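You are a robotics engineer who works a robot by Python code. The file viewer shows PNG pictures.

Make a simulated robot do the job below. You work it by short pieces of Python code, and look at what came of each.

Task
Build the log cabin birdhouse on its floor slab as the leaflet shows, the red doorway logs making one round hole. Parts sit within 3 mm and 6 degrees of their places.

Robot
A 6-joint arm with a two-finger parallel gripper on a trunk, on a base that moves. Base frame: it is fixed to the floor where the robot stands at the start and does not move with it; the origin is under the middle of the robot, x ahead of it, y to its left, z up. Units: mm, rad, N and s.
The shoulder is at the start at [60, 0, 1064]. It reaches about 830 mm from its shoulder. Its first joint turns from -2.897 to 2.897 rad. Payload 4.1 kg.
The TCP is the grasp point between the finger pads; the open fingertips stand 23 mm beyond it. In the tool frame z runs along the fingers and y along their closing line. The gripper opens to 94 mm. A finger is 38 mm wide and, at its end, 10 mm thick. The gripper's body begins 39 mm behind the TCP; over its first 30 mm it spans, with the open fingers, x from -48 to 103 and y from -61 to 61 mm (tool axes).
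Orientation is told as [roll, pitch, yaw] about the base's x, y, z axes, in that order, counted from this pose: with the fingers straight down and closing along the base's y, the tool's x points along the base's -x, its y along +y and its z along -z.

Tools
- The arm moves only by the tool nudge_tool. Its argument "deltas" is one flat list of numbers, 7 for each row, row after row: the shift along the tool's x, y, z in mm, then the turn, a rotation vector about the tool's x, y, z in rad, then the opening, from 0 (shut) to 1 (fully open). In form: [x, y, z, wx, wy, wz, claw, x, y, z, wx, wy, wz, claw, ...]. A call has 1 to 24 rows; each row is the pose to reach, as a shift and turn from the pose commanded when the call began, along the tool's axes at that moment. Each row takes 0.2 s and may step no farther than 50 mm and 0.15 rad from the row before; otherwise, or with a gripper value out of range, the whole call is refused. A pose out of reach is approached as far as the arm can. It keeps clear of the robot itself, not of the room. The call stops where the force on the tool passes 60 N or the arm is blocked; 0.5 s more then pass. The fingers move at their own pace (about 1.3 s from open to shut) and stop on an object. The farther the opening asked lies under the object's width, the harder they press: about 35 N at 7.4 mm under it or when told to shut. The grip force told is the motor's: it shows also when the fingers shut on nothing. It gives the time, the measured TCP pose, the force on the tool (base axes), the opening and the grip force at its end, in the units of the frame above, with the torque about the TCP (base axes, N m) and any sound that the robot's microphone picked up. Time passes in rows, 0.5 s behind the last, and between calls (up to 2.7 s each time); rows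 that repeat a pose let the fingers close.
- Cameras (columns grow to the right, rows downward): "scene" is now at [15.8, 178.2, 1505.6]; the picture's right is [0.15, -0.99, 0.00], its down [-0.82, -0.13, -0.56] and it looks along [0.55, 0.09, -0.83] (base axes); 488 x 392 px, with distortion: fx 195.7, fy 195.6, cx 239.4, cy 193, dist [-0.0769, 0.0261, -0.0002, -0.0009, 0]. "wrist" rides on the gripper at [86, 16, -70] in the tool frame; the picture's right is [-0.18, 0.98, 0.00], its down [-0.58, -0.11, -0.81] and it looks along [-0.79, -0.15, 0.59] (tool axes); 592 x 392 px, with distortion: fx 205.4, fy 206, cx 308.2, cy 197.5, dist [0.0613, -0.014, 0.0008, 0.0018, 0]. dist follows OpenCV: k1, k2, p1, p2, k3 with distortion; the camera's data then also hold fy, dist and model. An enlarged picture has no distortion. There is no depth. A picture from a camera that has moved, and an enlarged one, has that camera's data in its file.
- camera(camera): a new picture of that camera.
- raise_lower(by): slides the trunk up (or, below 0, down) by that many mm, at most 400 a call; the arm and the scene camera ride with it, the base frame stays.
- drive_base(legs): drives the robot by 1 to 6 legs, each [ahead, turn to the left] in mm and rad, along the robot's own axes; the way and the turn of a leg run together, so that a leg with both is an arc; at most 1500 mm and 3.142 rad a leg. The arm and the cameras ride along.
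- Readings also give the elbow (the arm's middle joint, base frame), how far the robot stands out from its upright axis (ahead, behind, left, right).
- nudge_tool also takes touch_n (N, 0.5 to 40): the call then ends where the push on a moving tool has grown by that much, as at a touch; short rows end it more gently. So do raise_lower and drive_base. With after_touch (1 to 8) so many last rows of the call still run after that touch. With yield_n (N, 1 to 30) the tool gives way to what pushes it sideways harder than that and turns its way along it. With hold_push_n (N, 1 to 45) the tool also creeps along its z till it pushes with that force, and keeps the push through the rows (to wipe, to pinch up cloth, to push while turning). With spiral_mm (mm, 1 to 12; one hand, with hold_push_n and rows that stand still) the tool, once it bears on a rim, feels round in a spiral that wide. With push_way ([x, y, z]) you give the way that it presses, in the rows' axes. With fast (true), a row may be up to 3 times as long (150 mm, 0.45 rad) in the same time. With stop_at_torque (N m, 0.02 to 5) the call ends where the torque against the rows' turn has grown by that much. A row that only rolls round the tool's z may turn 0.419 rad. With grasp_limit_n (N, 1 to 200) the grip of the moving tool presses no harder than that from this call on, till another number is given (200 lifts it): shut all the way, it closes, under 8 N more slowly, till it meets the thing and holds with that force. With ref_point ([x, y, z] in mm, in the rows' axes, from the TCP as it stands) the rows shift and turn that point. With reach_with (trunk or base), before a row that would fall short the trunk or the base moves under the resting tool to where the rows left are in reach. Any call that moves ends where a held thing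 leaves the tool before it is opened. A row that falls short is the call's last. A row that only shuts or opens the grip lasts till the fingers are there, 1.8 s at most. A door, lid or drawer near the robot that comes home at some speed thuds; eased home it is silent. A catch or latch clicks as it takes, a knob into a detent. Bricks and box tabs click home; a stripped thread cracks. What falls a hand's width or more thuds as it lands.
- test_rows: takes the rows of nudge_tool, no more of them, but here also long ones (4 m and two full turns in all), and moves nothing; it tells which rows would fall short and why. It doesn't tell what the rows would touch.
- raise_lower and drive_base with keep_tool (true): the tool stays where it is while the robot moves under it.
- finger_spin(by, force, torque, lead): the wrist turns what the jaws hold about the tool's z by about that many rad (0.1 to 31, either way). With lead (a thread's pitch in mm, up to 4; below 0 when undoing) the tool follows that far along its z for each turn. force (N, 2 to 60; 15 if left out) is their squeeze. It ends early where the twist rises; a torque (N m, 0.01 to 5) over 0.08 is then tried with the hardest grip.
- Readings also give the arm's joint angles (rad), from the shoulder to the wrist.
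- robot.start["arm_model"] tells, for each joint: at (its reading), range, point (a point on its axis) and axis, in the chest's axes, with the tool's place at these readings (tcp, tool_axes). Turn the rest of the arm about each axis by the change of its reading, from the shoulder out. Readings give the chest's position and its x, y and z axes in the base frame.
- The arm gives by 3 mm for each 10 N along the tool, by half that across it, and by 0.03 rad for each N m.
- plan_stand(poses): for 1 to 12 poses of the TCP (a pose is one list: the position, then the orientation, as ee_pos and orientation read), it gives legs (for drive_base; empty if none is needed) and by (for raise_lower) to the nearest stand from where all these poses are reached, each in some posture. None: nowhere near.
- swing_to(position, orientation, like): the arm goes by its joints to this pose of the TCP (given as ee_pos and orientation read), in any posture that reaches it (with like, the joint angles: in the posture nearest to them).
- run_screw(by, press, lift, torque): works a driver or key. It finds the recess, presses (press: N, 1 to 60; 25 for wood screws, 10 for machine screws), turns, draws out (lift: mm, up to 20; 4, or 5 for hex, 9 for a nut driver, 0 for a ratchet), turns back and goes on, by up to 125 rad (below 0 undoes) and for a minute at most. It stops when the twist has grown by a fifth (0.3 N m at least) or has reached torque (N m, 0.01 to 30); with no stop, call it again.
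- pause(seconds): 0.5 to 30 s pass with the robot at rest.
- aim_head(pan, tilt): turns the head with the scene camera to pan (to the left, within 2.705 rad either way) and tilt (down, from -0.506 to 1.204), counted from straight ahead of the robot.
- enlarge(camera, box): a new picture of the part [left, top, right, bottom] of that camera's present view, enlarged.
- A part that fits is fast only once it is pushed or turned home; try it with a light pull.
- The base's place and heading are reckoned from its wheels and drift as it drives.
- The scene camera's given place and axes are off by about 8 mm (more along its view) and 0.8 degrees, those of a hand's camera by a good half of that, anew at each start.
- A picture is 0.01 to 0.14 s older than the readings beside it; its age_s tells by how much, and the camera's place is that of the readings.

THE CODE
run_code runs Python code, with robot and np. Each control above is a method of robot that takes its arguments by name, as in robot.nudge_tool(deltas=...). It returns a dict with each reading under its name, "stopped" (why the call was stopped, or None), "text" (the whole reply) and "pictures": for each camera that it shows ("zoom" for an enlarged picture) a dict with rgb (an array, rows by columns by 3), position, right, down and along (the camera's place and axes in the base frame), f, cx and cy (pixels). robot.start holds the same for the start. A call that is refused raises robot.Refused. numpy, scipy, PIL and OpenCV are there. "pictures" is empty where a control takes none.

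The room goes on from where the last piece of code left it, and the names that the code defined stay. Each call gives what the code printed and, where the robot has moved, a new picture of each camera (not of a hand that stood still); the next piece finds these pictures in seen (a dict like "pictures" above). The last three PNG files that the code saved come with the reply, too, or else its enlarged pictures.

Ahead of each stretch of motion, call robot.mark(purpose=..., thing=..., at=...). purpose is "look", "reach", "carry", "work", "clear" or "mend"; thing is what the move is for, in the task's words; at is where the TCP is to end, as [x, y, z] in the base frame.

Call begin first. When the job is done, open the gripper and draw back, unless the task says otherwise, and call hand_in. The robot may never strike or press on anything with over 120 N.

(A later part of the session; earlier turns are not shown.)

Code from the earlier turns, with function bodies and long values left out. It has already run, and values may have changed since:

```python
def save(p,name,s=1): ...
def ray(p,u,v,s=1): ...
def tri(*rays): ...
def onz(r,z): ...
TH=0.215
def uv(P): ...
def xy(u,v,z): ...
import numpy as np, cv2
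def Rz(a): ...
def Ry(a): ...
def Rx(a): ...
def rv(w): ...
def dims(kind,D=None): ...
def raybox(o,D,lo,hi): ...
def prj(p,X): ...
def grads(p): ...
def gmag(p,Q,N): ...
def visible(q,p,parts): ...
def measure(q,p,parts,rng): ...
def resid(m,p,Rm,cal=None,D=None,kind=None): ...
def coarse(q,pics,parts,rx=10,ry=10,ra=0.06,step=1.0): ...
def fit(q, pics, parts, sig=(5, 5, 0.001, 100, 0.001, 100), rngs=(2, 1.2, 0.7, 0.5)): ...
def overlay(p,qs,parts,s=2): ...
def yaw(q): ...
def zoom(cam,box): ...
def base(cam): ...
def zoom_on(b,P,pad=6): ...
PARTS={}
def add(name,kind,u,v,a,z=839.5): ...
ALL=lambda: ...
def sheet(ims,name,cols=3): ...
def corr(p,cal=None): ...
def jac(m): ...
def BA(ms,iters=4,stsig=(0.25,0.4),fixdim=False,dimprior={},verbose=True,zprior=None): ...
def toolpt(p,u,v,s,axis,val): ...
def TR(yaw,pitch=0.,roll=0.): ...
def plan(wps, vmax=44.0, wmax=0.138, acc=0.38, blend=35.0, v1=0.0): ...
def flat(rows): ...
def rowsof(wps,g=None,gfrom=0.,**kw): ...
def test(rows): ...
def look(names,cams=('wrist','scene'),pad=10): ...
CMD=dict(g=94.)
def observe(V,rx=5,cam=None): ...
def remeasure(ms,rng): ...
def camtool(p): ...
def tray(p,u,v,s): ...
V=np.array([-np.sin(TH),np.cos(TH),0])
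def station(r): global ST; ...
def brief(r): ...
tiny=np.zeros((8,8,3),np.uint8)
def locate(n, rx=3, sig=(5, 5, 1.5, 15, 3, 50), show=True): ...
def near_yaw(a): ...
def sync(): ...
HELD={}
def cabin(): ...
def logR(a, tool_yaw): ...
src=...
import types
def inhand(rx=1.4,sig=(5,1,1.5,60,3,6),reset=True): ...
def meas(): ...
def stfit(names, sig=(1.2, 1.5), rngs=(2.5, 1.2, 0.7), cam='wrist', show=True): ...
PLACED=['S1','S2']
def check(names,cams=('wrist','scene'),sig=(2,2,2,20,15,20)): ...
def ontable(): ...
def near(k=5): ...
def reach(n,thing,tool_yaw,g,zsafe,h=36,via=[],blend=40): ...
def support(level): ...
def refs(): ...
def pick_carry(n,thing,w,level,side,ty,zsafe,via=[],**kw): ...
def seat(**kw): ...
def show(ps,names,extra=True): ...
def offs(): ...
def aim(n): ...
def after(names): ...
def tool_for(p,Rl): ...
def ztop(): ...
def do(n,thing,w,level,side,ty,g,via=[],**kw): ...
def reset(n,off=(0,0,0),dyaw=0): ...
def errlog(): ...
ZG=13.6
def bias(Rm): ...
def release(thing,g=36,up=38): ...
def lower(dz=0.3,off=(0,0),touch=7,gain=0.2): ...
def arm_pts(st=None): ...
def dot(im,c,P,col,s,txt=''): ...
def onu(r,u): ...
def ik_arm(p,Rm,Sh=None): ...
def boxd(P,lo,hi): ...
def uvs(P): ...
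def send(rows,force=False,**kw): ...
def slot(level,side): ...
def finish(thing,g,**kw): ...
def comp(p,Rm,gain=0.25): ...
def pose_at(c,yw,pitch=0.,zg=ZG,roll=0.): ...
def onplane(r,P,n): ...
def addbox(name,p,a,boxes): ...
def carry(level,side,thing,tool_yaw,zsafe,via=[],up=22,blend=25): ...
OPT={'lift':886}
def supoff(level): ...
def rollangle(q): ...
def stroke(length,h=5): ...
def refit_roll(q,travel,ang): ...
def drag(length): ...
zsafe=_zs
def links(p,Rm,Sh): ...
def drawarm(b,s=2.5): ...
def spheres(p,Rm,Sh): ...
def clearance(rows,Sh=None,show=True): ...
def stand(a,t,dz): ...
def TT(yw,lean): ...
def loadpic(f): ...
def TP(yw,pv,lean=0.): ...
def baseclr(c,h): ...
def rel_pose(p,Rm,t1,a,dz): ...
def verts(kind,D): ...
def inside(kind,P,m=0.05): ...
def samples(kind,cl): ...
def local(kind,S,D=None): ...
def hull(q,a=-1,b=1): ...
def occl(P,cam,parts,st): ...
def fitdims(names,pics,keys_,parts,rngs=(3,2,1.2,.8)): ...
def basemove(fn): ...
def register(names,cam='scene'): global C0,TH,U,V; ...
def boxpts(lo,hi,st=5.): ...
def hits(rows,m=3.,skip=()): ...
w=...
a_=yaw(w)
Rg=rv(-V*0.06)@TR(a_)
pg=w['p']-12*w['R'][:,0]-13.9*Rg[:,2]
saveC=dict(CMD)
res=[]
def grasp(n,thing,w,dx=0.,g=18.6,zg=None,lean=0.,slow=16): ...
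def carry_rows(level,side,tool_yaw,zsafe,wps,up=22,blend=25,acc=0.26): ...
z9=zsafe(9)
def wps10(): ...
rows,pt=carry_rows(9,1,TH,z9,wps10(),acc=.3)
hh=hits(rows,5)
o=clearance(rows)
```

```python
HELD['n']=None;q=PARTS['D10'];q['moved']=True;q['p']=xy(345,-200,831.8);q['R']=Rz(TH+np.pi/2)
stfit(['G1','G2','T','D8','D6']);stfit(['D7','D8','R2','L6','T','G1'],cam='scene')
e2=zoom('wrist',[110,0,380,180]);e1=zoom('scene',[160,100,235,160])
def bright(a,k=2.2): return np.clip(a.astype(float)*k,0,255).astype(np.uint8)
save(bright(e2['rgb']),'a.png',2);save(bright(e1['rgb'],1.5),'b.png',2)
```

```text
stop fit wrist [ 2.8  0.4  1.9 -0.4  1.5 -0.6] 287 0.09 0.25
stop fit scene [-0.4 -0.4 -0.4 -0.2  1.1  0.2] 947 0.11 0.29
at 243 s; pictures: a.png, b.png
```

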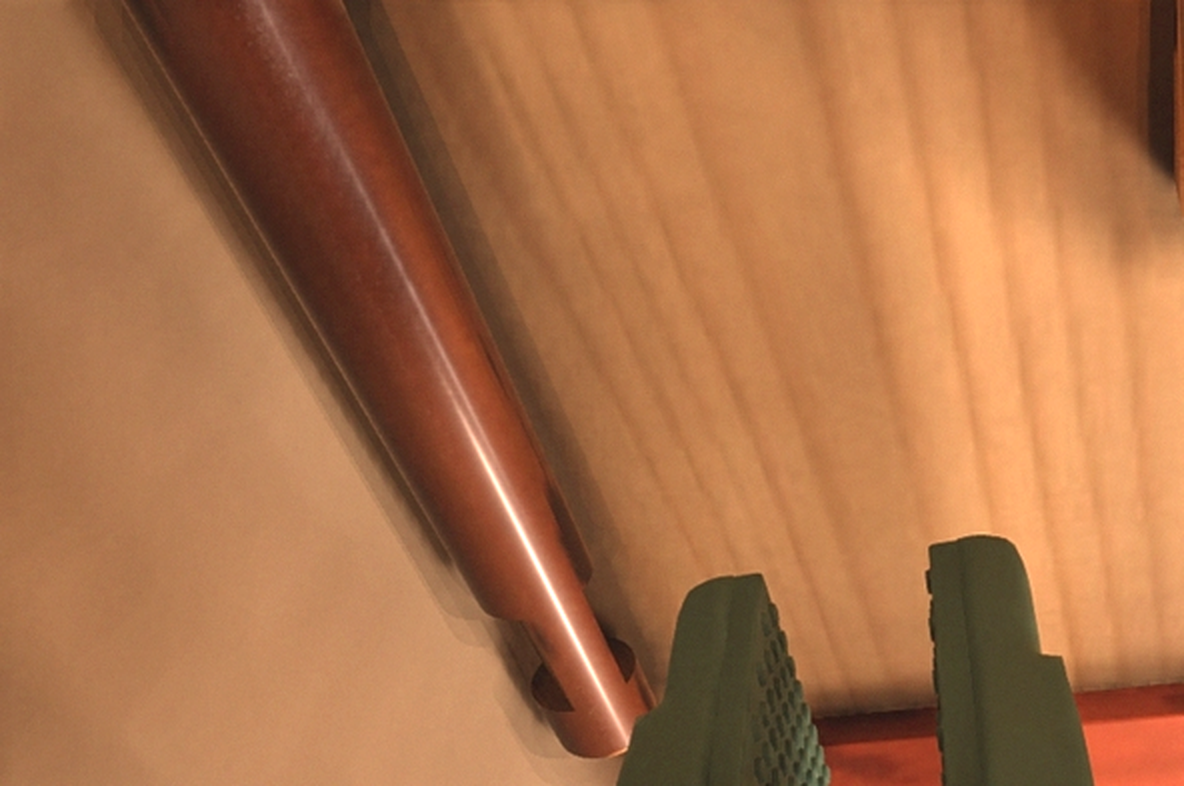

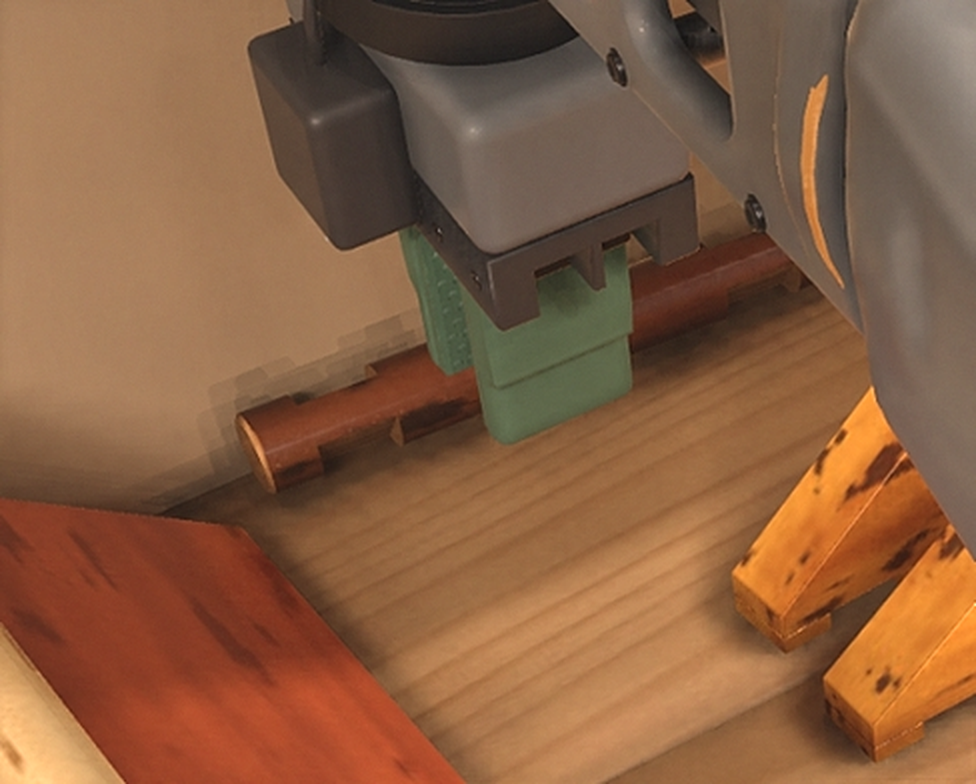

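```python
P1=onz(ray(corr(e1),256,451,2),831.8);print(uv(P1))
best=None;e1b=dict(e1);e2b=dict(e2)
for p in(e1b,e2b): p['rgb']=bright(p['rgb'],1.6);p.pop('G',None)
for roll in np.radians([60,75,90,105,120]):
    t=dict(q);t['p']=P1-93*V;t['R']=Rz(TH+np.pi/2+0.01)@Rx(roll)
    coarse(t,[e1b,e2b],ALL(),4,6,0.036,0.7);fit(t,[e1b,e2b],ALL(),sig=(5,5,.7,250,3,50),rngs=(2.5,1.5,1,.7,.5))
    print(np.degrees(roll).round(),uv(t['p']).round(1),round(yaw(t)-TH,4),rollangle(t).round(1),t['fit'])
    if best is None or t['fit'][2]<best['fit'][2]: best=t
q['p'],q['R']=best['p'],best['R']
print('table back edge',uv(onz(ray(corr(e1),170,510,2),820.1)),uv(onz(ray(corr(e1),245,474,2),820.1)))
sheet([overlay(e2b,[q],ALL(),1.5),overlay(e1b,[q],ALL(),1.5)],'a.png',2)
```

```text
[ 360.031 -100.056  831.8  ]
60.0 [ 354.4 -190.3  834.4] 1.5406 53.7 (106, 137, 0.21)
75.0 [ 355.7 -191.1  832.4] 1.5625 71.1 (136, 188, 0.22)
90.0 [ 356.9 -191.5  829.8] 1.5386 91.0 (134, 201, 0.18)
105.0 [ 353.7 -190.6  834.9] 1.5487 108.2 (151, 209, 0.19)
120.0 [ 356.2 -191.4  830.7] 1.5368 111.2 (149, 219, 0.18)
table back edge [366.082 -72.977 820.1  ] [367.63  -96.909 820.1  ]
at 243 s; pictures: a.png
```

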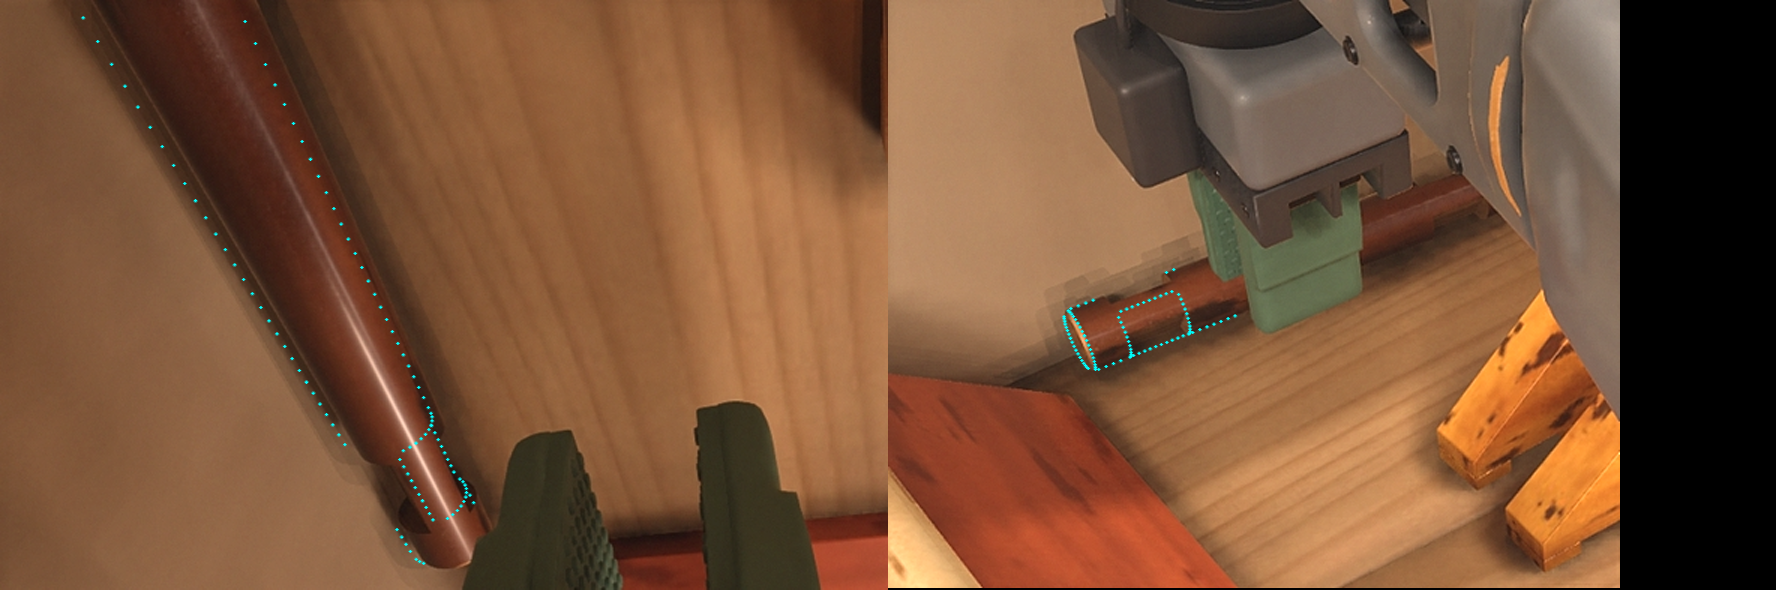

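```python
res=[]
for roll in np.radians(np.arange(0,180,15)):
    t=dict(q);t['p']=xy(358,-192,831.8);t['R']=Rz(TH+np.pi/2-0.01)@Rx(roll)
    coarse(t,[e1b,e2b],ALL(),4,5,0.024,0.7);fit(t,[e1b,e2b],ALL(),sig=(5,5,.15,200,1,50),rngs=(2.,1.5,1,.7,.5))
    print(np.degrees(roll).round(),uv(t['p']).round(1),round(yaw(t)-TH,4),rollangle(t).round(1),t['fit']);res.append(t)
best=min(res,key=lambda t:t['fit'][2]/(t['fit'][0]/t['fit'][1]));q['p'],q['R']=best['p'],best['R']
sheet([overlay(e2b,[q],ALL(),1.5),overlay(e1b,[q],ALL(),1.5)],'a.png',2)
```

```text
0.0 [ 355.4 -191.4  831.8] 1.5305 5.6 (152, 197, 0.19)
15.0 [ 355.6 -191.2  832. ] 1.5616 19.2 (126, 190, 0.17)
30.0 [ 355.3 -191.5  832.2] 1.5221 27.5 (144, 193, 0.19)
45.0 [ 355.1 -191.2  832.7] 1.5403 48.5 (145, 187, 0.24)
60.0 [ 356.4 -191.3  831.1] 1.5494 68.0 (134, 192, 0.25)
75.0 [ 355.9 -191.1  832. ] 1.5601 71.2 (140, 190, 0.22)
90.0 [ 356.1 -191.4  831. ] 1.5361 91.3 (132, 198, 0.19)
105.0 [ 355.9 -191.1  831.3] 1.5456 104.7 (131, 197, 0.23)
120.0 [ 355.9 -191.1  831.4] 1.5442 110.5 (145, 218, 0.21)
135.0 [ 355.8 -191.2  831.5] 1.5414 144.1 (158, 235, 0.2)
150.0 [ 355.6 -191.4  831.5] 1.5326 156.7 (153, 219, 0.21)
165.0 [ 355.6 -191.3  831.6] 1.5361 168.4 (143, 210, 0.19)
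at 243 s; pictures: a.png
```

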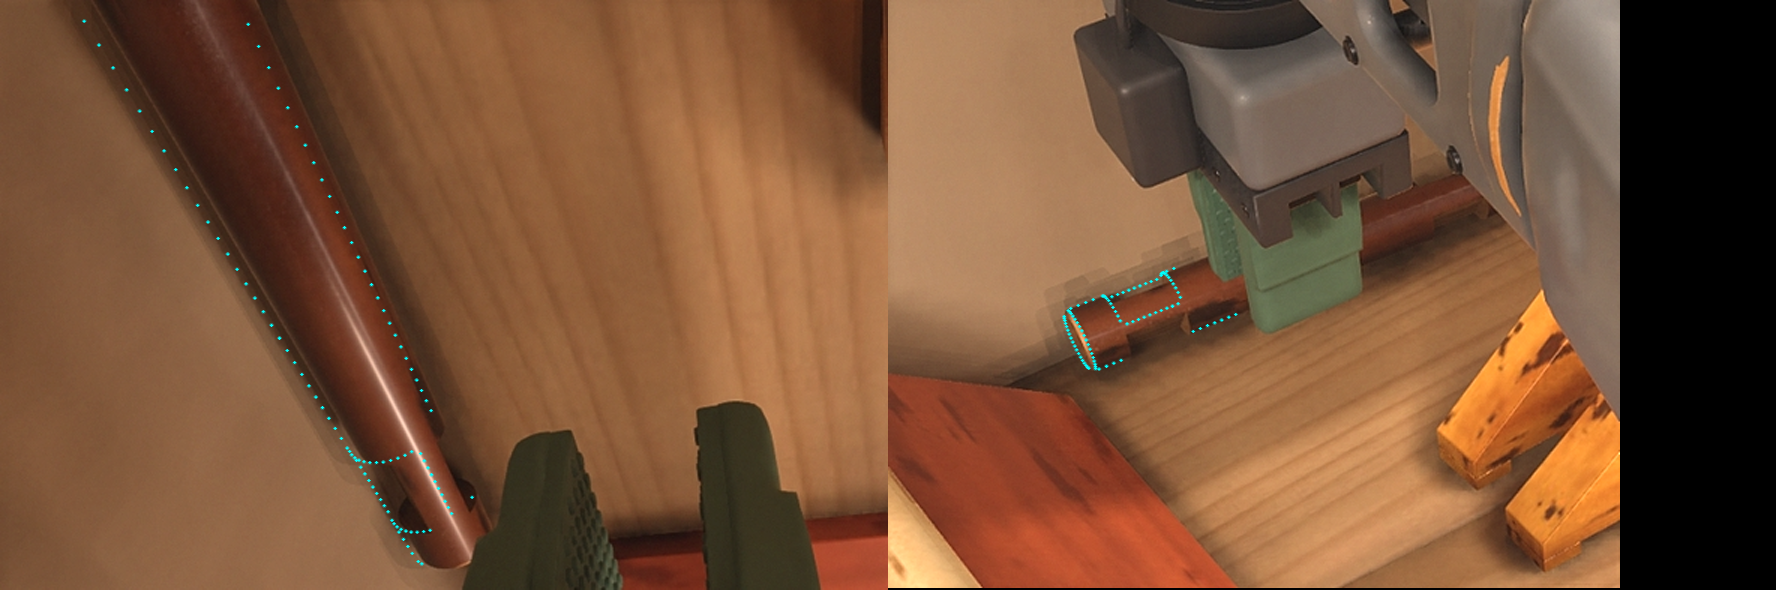

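```python
ns={};exec(src.replace("if np.cos(base)*cl[2]<DIM['h']: continue","if np.cos(base)*cl[2]<-0.5*np.hypot(cl[1],cl[2]): continue"),ns);_samples=types.FunctionType(ns['samples'].__code__,globals())
res=[]
for roll in np.radians([30,38,45,52,60]):
    t=dict(q);t['p']=xy(356,-191.4,831.8);t['R']=Rz(TH+np.pi/2+0.01)@Rx(roll)
    fit(t,[e1b,e2b],ALL(),sig=(5,5,.15,200,1,30),rngs=(2.5,2.,1.5,1,.7,.5));print(np.degrees(roll).round(),uv(t['p']).round(1),round(yaw(t)-TH,4),rollangle(t).round(1),t['fit']);res.append(t)
best=min(res,key=lambda t:t['fit'][2]/(t['fit'][0]/t['fit'][1]));q['p'],q['R']=best['p'],best['R']
sheet([overlay(e2b,[q],ALL(),1.5),overlay(e1b,[q],ALL(),1.5)],'a.png',2)
```

```text
30.0 [ 355.6 -191.3  832.5] 1.5632 37.4 (153, 232, 0.17)
38.0 [ 355.3 -191.3  832.9] 1.5606 37.5 (156, 232, 0.17)
45.0 [ 355.5 -191.2  832.9] 1.5736 53.7 (154, 226, 0.19)
52.0 [ 354.3 -190.9  834.6] 1.5674 52.8 (161, 227, 0.2)
60.0 [ 354.1 -190.9  835.1] 1.5676 52.2 (168, 233, 0.2)
at 243 s; pictures: a.png
```

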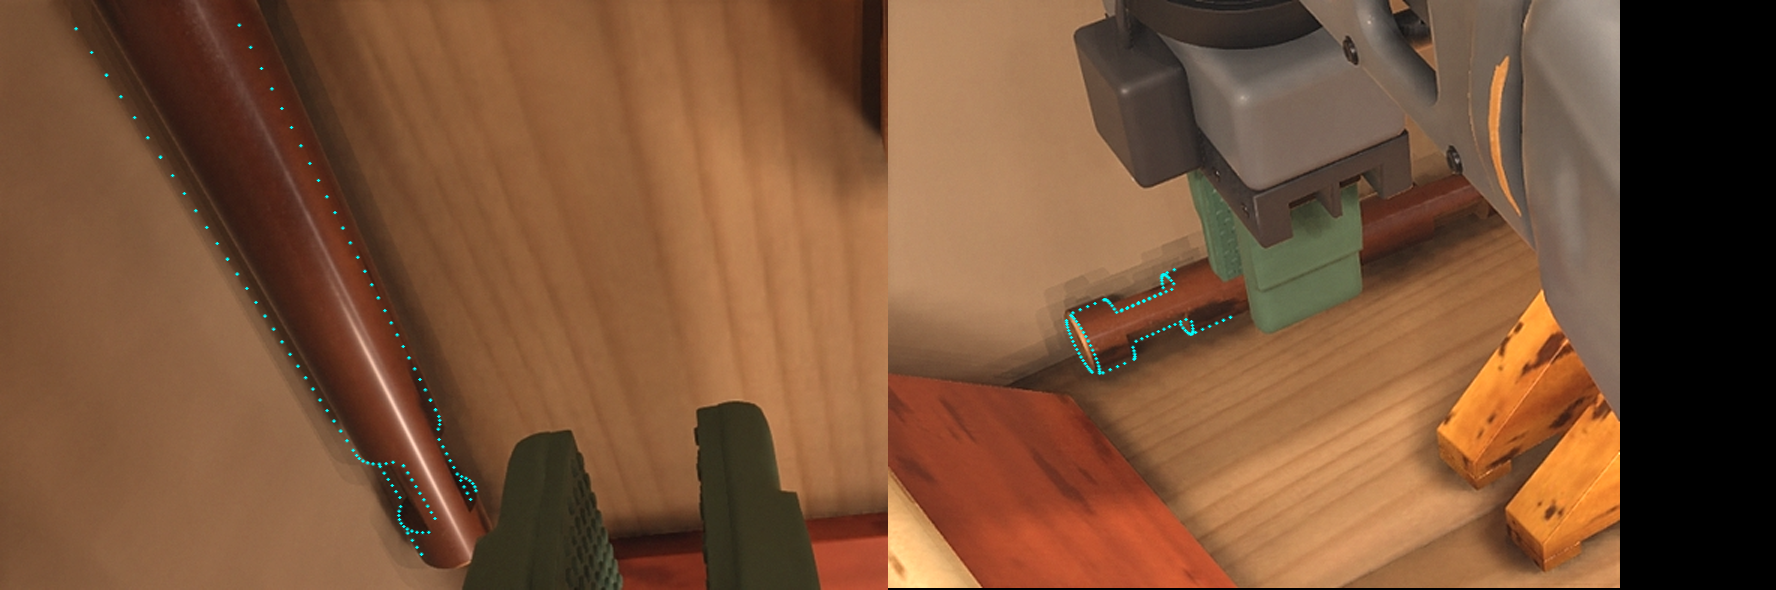

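```python
e3=zoom('wrist',[205,100,305,180]);e3['rgb']=bright(e3['rgb'],2.5)
e4=zoom('wrist',[140,0,290,100]);e4['rgb']=bright(e4['rgb'],2.5)
out=[]
for pics,nm in(([e3,e4],'wrist'),([e1b],'scene')):
  res=[]
  for z0 in(828,831.8,835):
    for roll in np.radians([38,45,52]):
        t=dict(q);t['p']=xy(356,-191.4,z0);t['R']=Rz(TH+np.pi/2+0.01)@Rx(roll)
        coarse(t,pics,ALL(),6,6,0.036,0.6);fit(t,pics,ALL(),sig=(5,5,2 if nm=='wrist' else .1,200,5,30),rngs=(1.5,1,.7,.5));res.append(t)
  res.sort(key=lambda t:t['fit'][2]/(t['fit'][0]/t['fit'][1]))
  for t in res[:4]: print(nm,uv(t['p']).round(1),round(yaw(t)-TH,4),rollangle(t).round(1),round(1000*t['R'][2,0]),t['fit'])
  out+=[overlay(p,[res[0]],ALL(),1) for p in pics]
  if nm=='wrist': bw_=res[0]
sheet(out,'a.png')
```

```text
wrist [ 351.1 -191.5  833.6] 1.5159 51.2 -10 (114, 115, 0.05)
wrist [ 351.1 -191.6  833.7] 1.5159 51.2 -10 (114, 115, 0.05)
wrist [ 351.1 -191.4  833.6] 1.5135 42.3 -13 (105, 112, 0.05)
wrist [ 351.  -192.6  833.7] 1.5081 42.9 -22 (106, 120, 0.06)
scene [ 354.3 -191.2  831.8] 1.5207 50.6 0 (109, 117, 0.13)
scene [ 357.6 -192.2  829.7] 1.521 50.3 -6 (97, 99, 0.14)
scene [ 357.3 -192.1  830.4] 1.5199 49.5 -12 (97, 99, 0.15)
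scene [ 356.5 -191.9  830.7] 1.5219 49.9 -7 (90, 92, 0.15)
at 243 s; pictures: a.png
```

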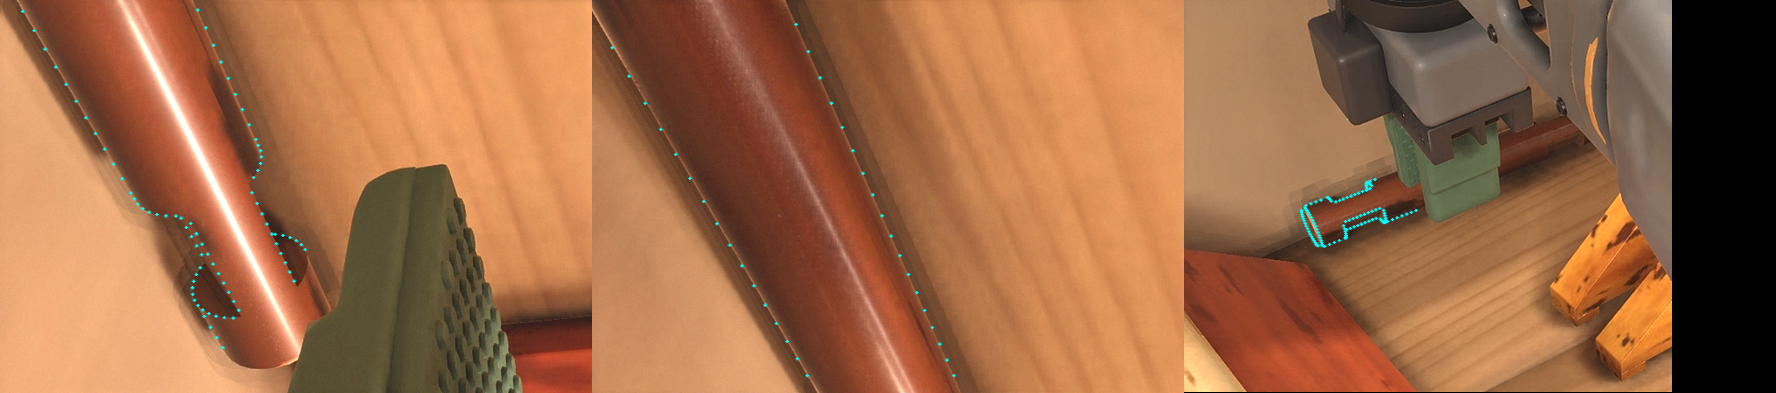

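```python
import inspect
print(CMD, HELD, OPT)
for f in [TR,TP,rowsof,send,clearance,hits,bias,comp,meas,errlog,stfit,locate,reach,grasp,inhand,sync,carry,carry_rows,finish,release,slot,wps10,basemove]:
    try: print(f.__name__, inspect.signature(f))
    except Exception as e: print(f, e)
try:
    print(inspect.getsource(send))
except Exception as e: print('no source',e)
a=robot.camera(camera='wrist'); b=robot.camera(camera='scene')
from PIL import Image
Image.fromarray(a['pictures']['wrist']['rgb']).resize((1184,784),Image.LANCZOS).save('a.png')
Image.fromarray(b['pictures']['scene']['rgb']).resize((976,784),Image.LANCZOS).save('b.png')
print(a['text'])
print(PARTS['D10'], bw_)
```

```text
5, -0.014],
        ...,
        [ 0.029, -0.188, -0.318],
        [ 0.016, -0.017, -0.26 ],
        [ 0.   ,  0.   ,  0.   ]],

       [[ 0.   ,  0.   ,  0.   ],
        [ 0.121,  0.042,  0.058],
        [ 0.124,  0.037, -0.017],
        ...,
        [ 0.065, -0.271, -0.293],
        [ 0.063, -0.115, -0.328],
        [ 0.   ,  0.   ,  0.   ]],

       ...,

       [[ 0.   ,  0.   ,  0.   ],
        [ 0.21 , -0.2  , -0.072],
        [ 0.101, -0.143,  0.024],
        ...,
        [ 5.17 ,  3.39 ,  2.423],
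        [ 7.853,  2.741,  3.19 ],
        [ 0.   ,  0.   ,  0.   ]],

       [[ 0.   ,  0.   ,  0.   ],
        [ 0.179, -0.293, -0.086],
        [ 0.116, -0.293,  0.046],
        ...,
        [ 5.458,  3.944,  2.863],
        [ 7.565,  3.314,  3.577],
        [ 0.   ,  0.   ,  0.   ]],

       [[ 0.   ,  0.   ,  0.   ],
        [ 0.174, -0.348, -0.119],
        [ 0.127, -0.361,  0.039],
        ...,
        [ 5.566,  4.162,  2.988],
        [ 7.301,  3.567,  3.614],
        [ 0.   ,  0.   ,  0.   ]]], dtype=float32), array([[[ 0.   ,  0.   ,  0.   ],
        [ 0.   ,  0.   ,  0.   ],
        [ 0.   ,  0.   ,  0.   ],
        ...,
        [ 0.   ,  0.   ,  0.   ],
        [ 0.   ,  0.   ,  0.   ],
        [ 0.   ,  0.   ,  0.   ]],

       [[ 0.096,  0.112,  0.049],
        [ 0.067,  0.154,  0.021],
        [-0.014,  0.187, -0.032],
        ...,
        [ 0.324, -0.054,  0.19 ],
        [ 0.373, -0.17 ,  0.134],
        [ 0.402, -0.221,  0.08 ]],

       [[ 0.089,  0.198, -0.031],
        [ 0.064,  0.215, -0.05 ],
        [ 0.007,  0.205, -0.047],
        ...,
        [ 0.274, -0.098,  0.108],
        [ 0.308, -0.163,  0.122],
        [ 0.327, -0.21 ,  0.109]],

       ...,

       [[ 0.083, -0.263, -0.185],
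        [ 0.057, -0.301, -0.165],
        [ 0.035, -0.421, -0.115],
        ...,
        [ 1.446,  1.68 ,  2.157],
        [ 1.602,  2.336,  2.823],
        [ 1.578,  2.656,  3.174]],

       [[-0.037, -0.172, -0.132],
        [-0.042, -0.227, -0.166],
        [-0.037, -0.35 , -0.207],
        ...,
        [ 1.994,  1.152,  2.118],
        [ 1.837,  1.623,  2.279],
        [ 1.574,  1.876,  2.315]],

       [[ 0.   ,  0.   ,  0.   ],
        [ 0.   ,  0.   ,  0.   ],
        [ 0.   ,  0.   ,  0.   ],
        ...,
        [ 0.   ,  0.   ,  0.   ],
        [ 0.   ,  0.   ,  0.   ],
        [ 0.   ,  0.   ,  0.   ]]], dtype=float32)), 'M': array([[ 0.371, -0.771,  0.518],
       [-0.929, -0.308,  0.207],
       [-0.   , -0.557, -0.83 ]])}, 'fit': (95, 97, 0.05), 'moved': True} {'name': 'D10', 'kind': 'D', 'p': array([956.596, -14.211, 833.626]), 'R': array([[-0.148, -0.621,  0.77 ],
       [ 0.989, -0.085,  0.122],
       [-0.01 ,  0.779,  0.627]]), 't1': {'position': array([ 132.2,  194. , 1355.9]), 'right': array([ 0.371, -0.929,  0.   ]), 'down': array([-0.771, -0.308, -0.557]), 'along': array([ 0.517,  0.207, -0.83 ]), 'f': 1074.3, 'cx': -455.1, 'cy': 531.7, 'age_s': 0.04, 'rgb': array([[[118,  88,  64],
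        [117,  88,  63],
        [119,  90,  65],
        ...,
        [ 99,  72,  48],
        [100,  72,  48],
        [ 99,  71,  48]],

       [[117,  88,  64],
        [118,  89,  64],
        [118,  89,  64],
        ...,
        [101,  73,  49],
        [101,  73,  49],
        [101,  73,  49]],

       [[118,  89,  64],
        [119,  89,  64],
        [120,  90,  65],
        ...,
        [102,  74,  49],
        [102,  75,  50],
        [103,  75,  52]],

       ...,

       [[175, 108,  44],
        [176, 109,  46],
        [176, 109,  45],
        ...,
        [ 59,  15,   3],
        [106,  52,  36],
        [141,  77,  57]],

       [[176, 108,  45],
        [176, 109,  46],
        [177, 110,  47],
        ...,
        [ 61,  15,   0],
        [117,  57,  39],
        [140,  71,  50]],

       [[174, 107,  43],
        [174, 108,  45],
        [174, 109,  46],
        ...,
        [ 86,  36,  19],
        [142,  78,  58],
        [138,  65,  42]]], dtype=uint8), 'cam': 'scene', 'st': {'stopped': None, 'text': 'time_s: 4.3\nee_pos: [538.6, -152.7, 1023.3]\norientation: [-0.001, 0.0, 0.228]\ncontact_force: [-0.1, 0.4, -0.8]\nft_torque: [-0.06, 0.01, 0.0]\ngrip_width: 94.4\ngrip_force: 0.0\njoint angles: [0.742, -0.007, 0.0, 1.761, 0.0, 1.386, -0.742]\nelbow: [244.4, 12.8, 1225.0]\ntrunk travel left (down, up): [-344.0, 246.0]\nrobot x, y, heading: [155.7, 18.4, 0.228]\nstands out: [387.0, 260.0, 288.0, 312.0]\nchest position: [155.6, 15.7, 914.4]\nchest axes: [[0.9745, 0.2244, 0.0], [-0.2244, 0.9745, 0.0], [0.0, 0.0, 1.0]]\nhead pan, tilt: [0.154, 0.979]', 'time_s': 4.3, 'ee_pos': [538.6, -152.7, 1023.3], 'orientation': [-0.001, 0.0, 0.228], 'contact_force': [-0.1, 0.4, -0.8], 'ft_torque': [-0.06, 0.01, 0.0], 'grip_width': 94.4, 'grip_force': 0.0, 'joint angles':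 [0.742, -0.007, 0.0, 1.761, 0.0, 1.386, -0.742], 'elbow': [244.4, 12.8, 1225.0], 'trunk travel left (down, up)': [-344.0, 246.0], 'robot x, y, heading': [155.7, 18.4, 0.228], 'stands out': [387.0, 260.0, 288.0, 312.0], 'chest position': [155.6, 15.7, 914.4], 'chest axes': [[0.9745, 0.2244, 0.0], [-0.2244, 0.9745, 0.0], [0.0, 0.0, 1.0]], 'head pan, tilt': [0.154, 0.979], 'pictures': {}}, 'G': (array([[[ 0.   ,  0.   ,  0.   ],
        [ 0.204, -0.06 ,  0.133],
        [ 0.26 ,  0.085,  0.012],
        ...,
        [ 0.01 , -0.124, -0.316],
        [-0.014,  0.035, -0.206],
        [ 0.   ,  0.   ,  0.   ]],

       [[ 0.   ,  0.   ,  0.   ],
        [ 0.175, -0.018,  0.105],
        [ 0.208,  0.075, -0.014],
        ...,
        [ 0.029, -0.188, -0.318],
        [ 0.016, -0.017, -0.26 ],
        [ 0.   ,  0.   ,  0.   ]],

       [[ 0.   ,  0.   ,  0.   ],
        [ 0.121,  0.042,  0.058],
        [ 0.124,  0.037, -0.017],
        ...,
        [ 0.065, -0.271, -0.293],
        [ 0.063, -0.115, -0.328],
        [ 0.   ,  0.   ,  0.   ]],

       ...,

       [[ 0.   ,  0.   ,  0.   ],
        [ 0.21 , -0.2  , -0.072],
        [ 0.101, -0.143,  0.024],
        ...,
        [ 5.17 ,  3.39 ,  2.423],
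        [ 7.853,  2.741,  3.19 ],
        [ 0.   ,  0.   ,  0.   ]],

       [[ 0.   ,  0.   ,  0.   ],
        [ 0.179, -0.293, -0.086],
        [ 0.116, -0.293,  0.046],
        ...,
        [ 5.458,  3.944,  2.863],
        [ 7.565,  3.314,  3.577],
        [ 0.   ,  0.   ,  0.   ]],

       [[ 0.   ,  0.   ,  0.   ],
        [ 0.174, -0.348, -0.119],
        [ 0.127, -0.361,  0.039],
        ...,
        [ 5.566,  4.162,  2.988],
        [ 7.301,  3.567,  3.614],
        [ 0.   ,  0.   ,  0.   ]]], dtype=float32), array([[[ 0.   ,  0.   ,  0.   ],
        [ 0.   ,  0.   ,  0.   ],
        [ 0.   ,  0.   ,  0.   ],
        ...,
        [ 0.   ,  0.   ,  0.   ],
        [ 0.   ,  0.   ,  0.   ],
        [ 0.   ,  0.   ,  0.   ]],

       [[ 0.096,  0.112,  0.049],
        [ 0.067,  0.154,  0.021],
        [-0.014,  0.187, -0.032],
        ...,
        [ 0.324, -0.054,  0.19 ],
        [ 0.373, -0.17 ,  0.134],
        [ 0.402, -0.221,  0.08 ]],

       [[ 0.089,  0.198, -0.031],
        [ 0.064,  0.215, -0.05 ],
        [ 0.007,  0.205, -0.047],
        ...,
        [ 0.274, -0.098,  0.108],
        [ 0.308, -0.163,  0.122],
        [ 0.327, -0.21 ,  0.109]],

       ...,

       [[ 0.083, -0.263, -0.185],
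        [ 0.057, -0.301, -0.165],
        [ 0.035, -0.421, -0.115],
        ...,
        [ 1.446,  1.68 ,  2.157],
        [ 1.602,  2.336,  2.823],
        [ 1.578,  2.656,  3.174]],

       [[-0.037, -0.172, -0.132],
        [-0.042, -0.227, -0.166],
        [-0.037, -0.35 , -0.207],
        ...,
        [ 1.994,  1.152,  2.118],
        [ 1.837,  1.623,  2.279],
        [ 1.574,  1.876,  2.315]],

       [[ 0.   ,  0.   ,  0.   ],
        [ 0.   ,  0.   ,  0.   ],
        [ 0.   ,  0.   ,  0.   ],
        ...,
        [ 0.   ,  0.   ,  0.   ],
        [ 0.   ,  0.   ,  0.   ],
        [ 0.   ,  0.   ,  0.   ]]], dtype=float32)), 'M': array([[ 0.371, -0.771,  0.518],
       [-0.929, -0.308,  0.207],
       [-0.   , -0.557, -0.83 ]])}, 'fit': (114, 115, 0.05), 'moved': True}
at 243 s; pictures: a.png, b.png
```

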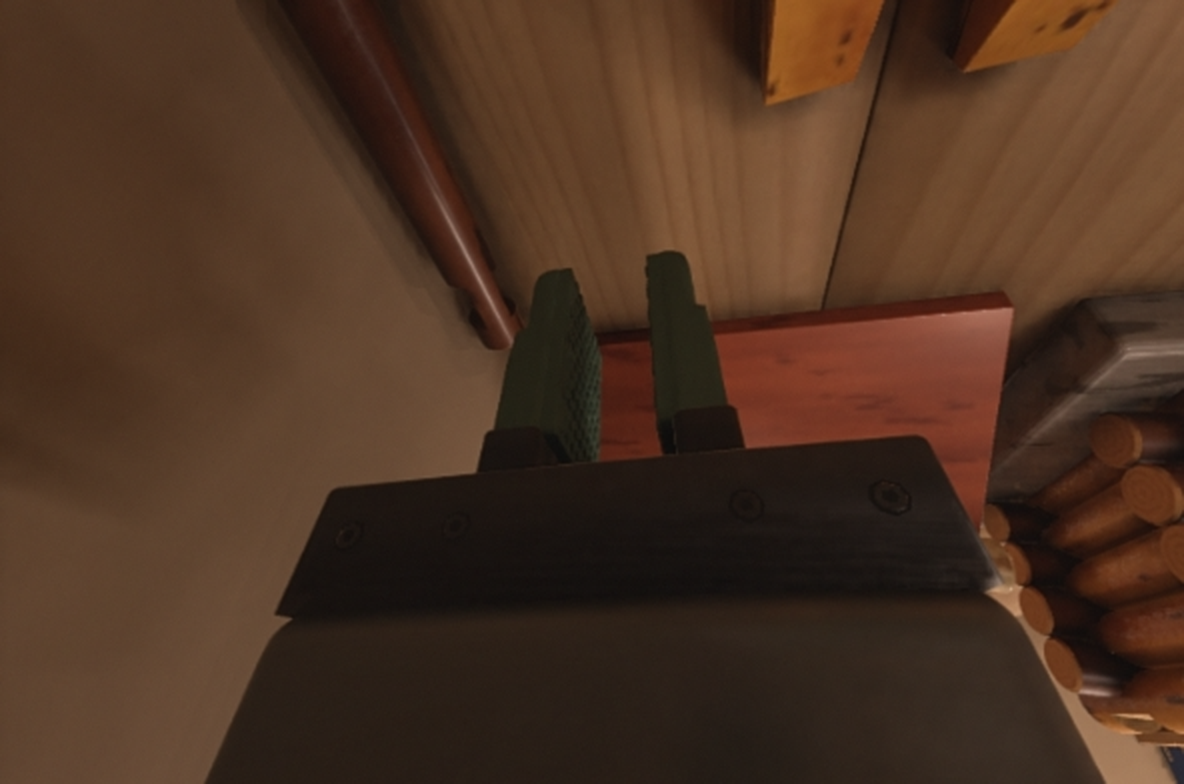

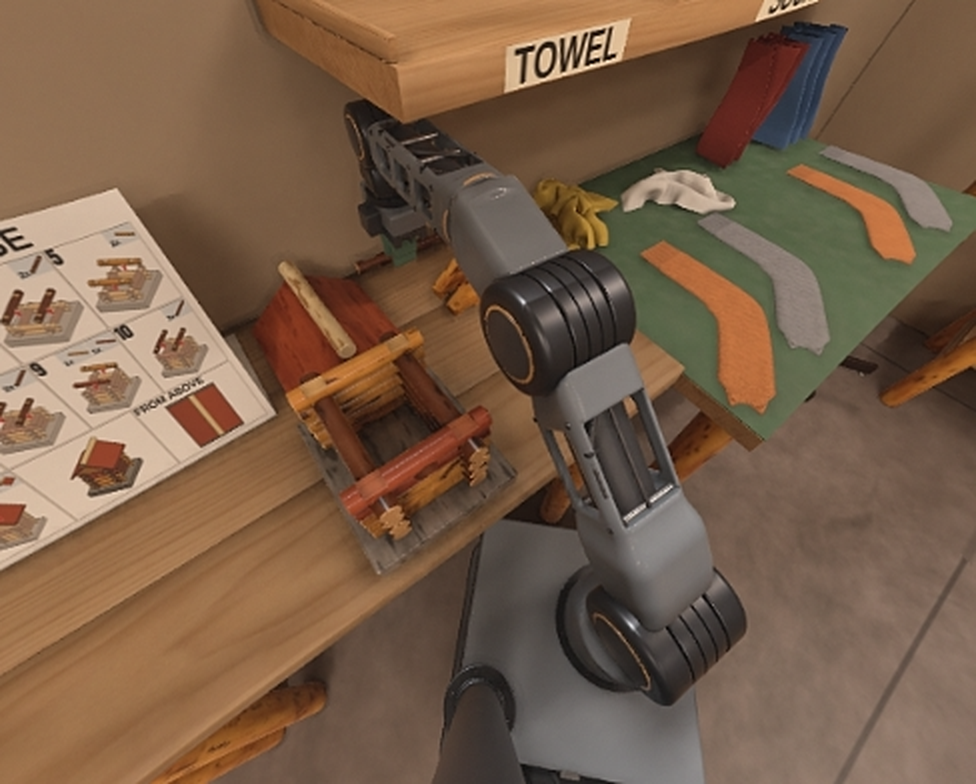

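```python
print({k:(np.round(v,2) if not isinstance(v,dict) else '..') for k,v in CMD.items()}, list(HELD.keys()), OPT)
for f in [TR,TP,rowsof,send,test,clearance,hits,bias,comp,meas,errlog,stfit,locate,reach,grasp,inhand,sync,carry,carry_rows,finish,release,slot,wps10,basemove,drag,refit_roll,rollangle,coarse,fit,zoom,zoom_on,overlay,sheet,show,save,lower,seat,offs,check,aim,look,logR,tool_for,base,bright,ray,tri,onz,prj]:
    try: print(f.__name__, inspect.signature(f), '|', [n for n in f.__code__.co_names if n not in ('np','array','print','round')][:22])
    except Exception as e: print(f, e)
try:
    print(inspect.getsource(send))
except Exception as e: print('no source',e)
print(list(bw_.keys()))
save(tiny,'t.png')
```

```text
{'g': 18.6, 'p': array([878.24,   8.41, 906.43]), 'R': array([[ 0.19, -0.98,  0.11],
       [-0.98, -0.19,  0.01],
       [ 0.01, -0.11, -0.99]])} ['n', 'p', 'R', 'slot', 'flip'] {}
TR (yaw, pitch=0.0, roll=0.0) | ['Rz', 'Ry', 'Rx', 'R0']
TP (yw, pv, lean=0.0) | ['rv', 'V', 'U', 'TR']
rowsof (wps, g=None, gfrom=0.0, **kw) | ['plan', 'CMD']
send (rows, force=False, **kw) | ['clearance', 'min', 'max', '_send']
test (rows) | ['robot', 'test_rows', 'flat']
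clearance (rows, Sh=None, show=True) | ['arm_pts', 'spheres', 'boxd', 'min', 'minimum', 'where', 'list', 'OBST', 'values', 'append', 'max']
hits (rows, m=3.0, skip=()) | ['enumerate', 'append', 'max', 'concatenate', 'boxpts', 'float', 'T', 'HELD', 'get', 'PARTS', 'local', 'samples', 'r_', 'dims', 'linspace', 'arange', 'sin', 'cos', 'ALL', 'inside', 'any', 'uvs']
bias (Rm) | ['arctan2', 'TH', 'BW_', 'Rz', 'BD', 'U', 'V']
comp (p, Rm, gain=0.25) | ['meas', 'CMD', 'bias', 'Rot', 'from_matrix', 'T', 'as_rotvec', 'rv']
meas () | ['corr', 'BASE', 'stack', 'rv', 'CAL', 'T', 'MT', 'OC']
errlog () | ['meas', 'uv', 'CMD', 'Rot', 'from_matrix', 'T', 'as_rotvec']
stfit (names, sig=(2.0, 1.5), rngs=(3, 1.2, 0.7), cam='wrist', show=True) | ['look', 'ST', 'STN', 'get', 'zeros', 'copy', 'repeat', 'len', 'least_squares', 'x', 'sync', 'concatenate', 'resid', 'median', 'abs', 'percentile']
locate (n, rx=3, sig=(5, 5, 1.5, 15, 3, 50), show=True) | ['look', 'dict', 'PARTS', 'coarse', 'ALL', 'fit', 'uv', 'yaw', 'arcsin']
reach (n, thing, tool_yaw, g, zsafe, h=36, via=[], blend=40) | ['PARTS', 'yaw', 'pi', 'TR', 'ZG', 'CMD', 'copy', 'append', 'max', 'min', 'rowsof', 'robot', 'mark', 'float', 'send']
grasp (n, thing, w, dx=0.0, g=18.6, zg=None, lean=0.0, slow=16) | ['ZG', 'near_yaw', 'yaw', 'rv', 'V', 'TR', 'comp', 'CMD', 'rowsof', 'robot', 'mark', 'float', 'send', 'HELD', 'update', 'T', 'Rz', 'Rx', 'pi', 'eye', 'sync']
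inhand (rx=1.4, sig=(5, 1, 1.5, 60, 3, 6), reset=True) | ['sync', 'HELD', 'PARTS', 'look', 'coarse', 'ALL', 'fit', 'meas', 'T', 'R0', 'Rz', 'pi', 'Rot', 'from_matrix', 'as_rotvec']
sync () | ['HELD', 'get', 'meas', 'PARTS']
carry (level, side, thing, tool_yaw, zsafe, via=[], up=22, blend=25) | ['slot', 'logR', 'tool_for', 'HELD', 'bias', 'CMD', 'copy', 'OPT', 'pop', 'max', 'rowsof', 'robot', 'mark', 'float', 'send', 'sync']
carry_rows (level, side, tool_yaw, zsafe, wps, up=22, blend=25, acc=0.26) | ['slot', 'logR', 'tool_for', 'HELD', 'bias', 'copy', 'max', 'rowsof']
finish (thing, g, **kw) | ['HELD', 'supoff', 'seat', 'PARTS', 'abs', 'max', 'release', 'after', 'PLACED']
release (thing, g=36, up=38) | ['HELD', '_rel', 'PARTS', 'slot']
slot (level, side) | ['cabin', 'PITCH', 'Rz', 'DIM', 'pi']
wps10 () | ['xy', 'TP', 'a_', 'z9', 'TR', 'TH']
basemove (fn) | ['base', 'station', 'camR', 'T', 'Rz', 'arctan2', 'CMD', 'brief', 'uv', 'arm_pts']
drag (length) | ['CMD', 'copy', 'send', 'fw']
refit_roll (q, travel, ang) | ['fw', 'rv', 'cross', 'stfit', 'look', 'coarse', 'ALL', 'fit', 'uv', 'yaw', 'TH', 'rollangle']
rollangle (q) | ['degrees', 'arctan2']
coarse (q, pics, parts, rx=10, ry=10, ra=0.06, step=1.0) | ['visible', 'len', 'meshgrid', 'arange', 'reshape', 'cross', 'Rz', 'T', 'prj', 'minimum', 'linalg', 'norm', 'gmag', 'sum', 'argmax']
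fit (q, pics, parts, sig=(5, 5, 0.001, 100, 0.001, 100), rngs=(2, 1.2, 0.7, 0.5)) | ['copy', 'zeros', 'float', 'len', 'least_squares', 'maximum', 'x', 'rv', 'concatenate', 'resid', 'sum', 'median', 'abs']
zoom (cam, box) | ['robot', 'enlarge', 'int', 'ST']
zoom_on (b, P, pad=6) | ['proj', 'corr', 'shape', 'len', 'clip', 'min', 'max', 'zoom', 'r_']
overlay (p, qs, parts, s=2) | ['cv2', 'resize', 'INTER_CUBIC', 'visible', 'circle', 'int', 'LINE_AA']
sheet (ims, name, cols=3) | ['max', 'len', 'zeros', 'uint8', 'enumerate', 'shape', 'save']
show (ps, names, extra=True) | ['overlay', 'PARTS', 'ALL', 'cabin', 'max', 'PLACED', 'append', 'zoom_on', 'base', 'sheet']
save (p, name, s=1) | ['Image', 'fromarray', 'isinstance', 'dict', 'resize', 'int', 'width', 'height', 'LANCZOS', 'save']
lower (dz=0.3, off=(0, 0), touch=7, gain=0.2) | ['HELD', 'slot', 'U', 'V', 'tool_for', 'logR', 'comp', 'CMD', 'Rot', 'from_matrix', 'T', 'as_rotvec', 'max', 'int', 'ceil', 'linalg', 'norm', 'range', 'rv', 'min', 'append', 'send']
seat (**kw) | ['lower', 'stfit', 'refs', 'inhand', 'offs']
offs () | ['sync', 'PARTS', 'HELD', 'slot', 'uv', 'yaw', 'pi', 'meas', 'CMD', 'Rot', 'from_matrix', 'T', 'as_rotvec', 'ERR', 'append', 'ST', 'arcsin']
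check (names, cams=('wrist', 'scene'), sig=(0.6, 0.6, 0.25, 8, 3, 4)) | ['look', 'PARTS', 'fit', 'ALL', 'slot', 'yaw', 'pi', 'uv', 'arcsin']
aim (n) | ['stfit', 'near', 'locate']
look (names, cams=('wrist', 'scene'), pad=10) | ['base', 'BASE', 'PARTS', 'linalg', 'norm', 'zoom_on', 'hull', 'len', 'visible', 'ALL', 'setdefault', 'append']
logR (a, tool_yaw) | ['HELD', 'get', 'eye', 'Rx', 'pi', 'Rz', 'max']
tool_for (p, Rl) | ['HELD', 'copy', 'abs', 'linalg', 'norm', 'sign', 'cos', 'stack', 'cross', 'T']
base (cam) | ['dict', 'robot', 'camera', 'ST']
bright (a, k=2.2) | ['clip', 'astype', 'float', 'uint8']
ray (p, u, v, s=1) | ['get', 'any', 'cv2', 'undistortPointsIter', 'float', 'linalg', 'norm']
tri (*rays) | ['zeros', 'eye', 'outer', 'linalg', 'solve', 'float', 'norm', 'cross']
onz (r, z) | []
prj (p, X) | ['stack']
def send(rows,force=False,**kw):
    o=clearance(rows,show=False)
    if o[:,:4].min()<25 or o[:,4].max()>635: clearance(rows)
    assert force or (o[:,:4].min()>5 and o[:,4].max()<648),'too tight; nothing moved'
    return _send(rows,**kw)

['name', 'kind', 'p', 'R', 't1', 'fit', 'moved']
at 243 s; pictures: t.png
```

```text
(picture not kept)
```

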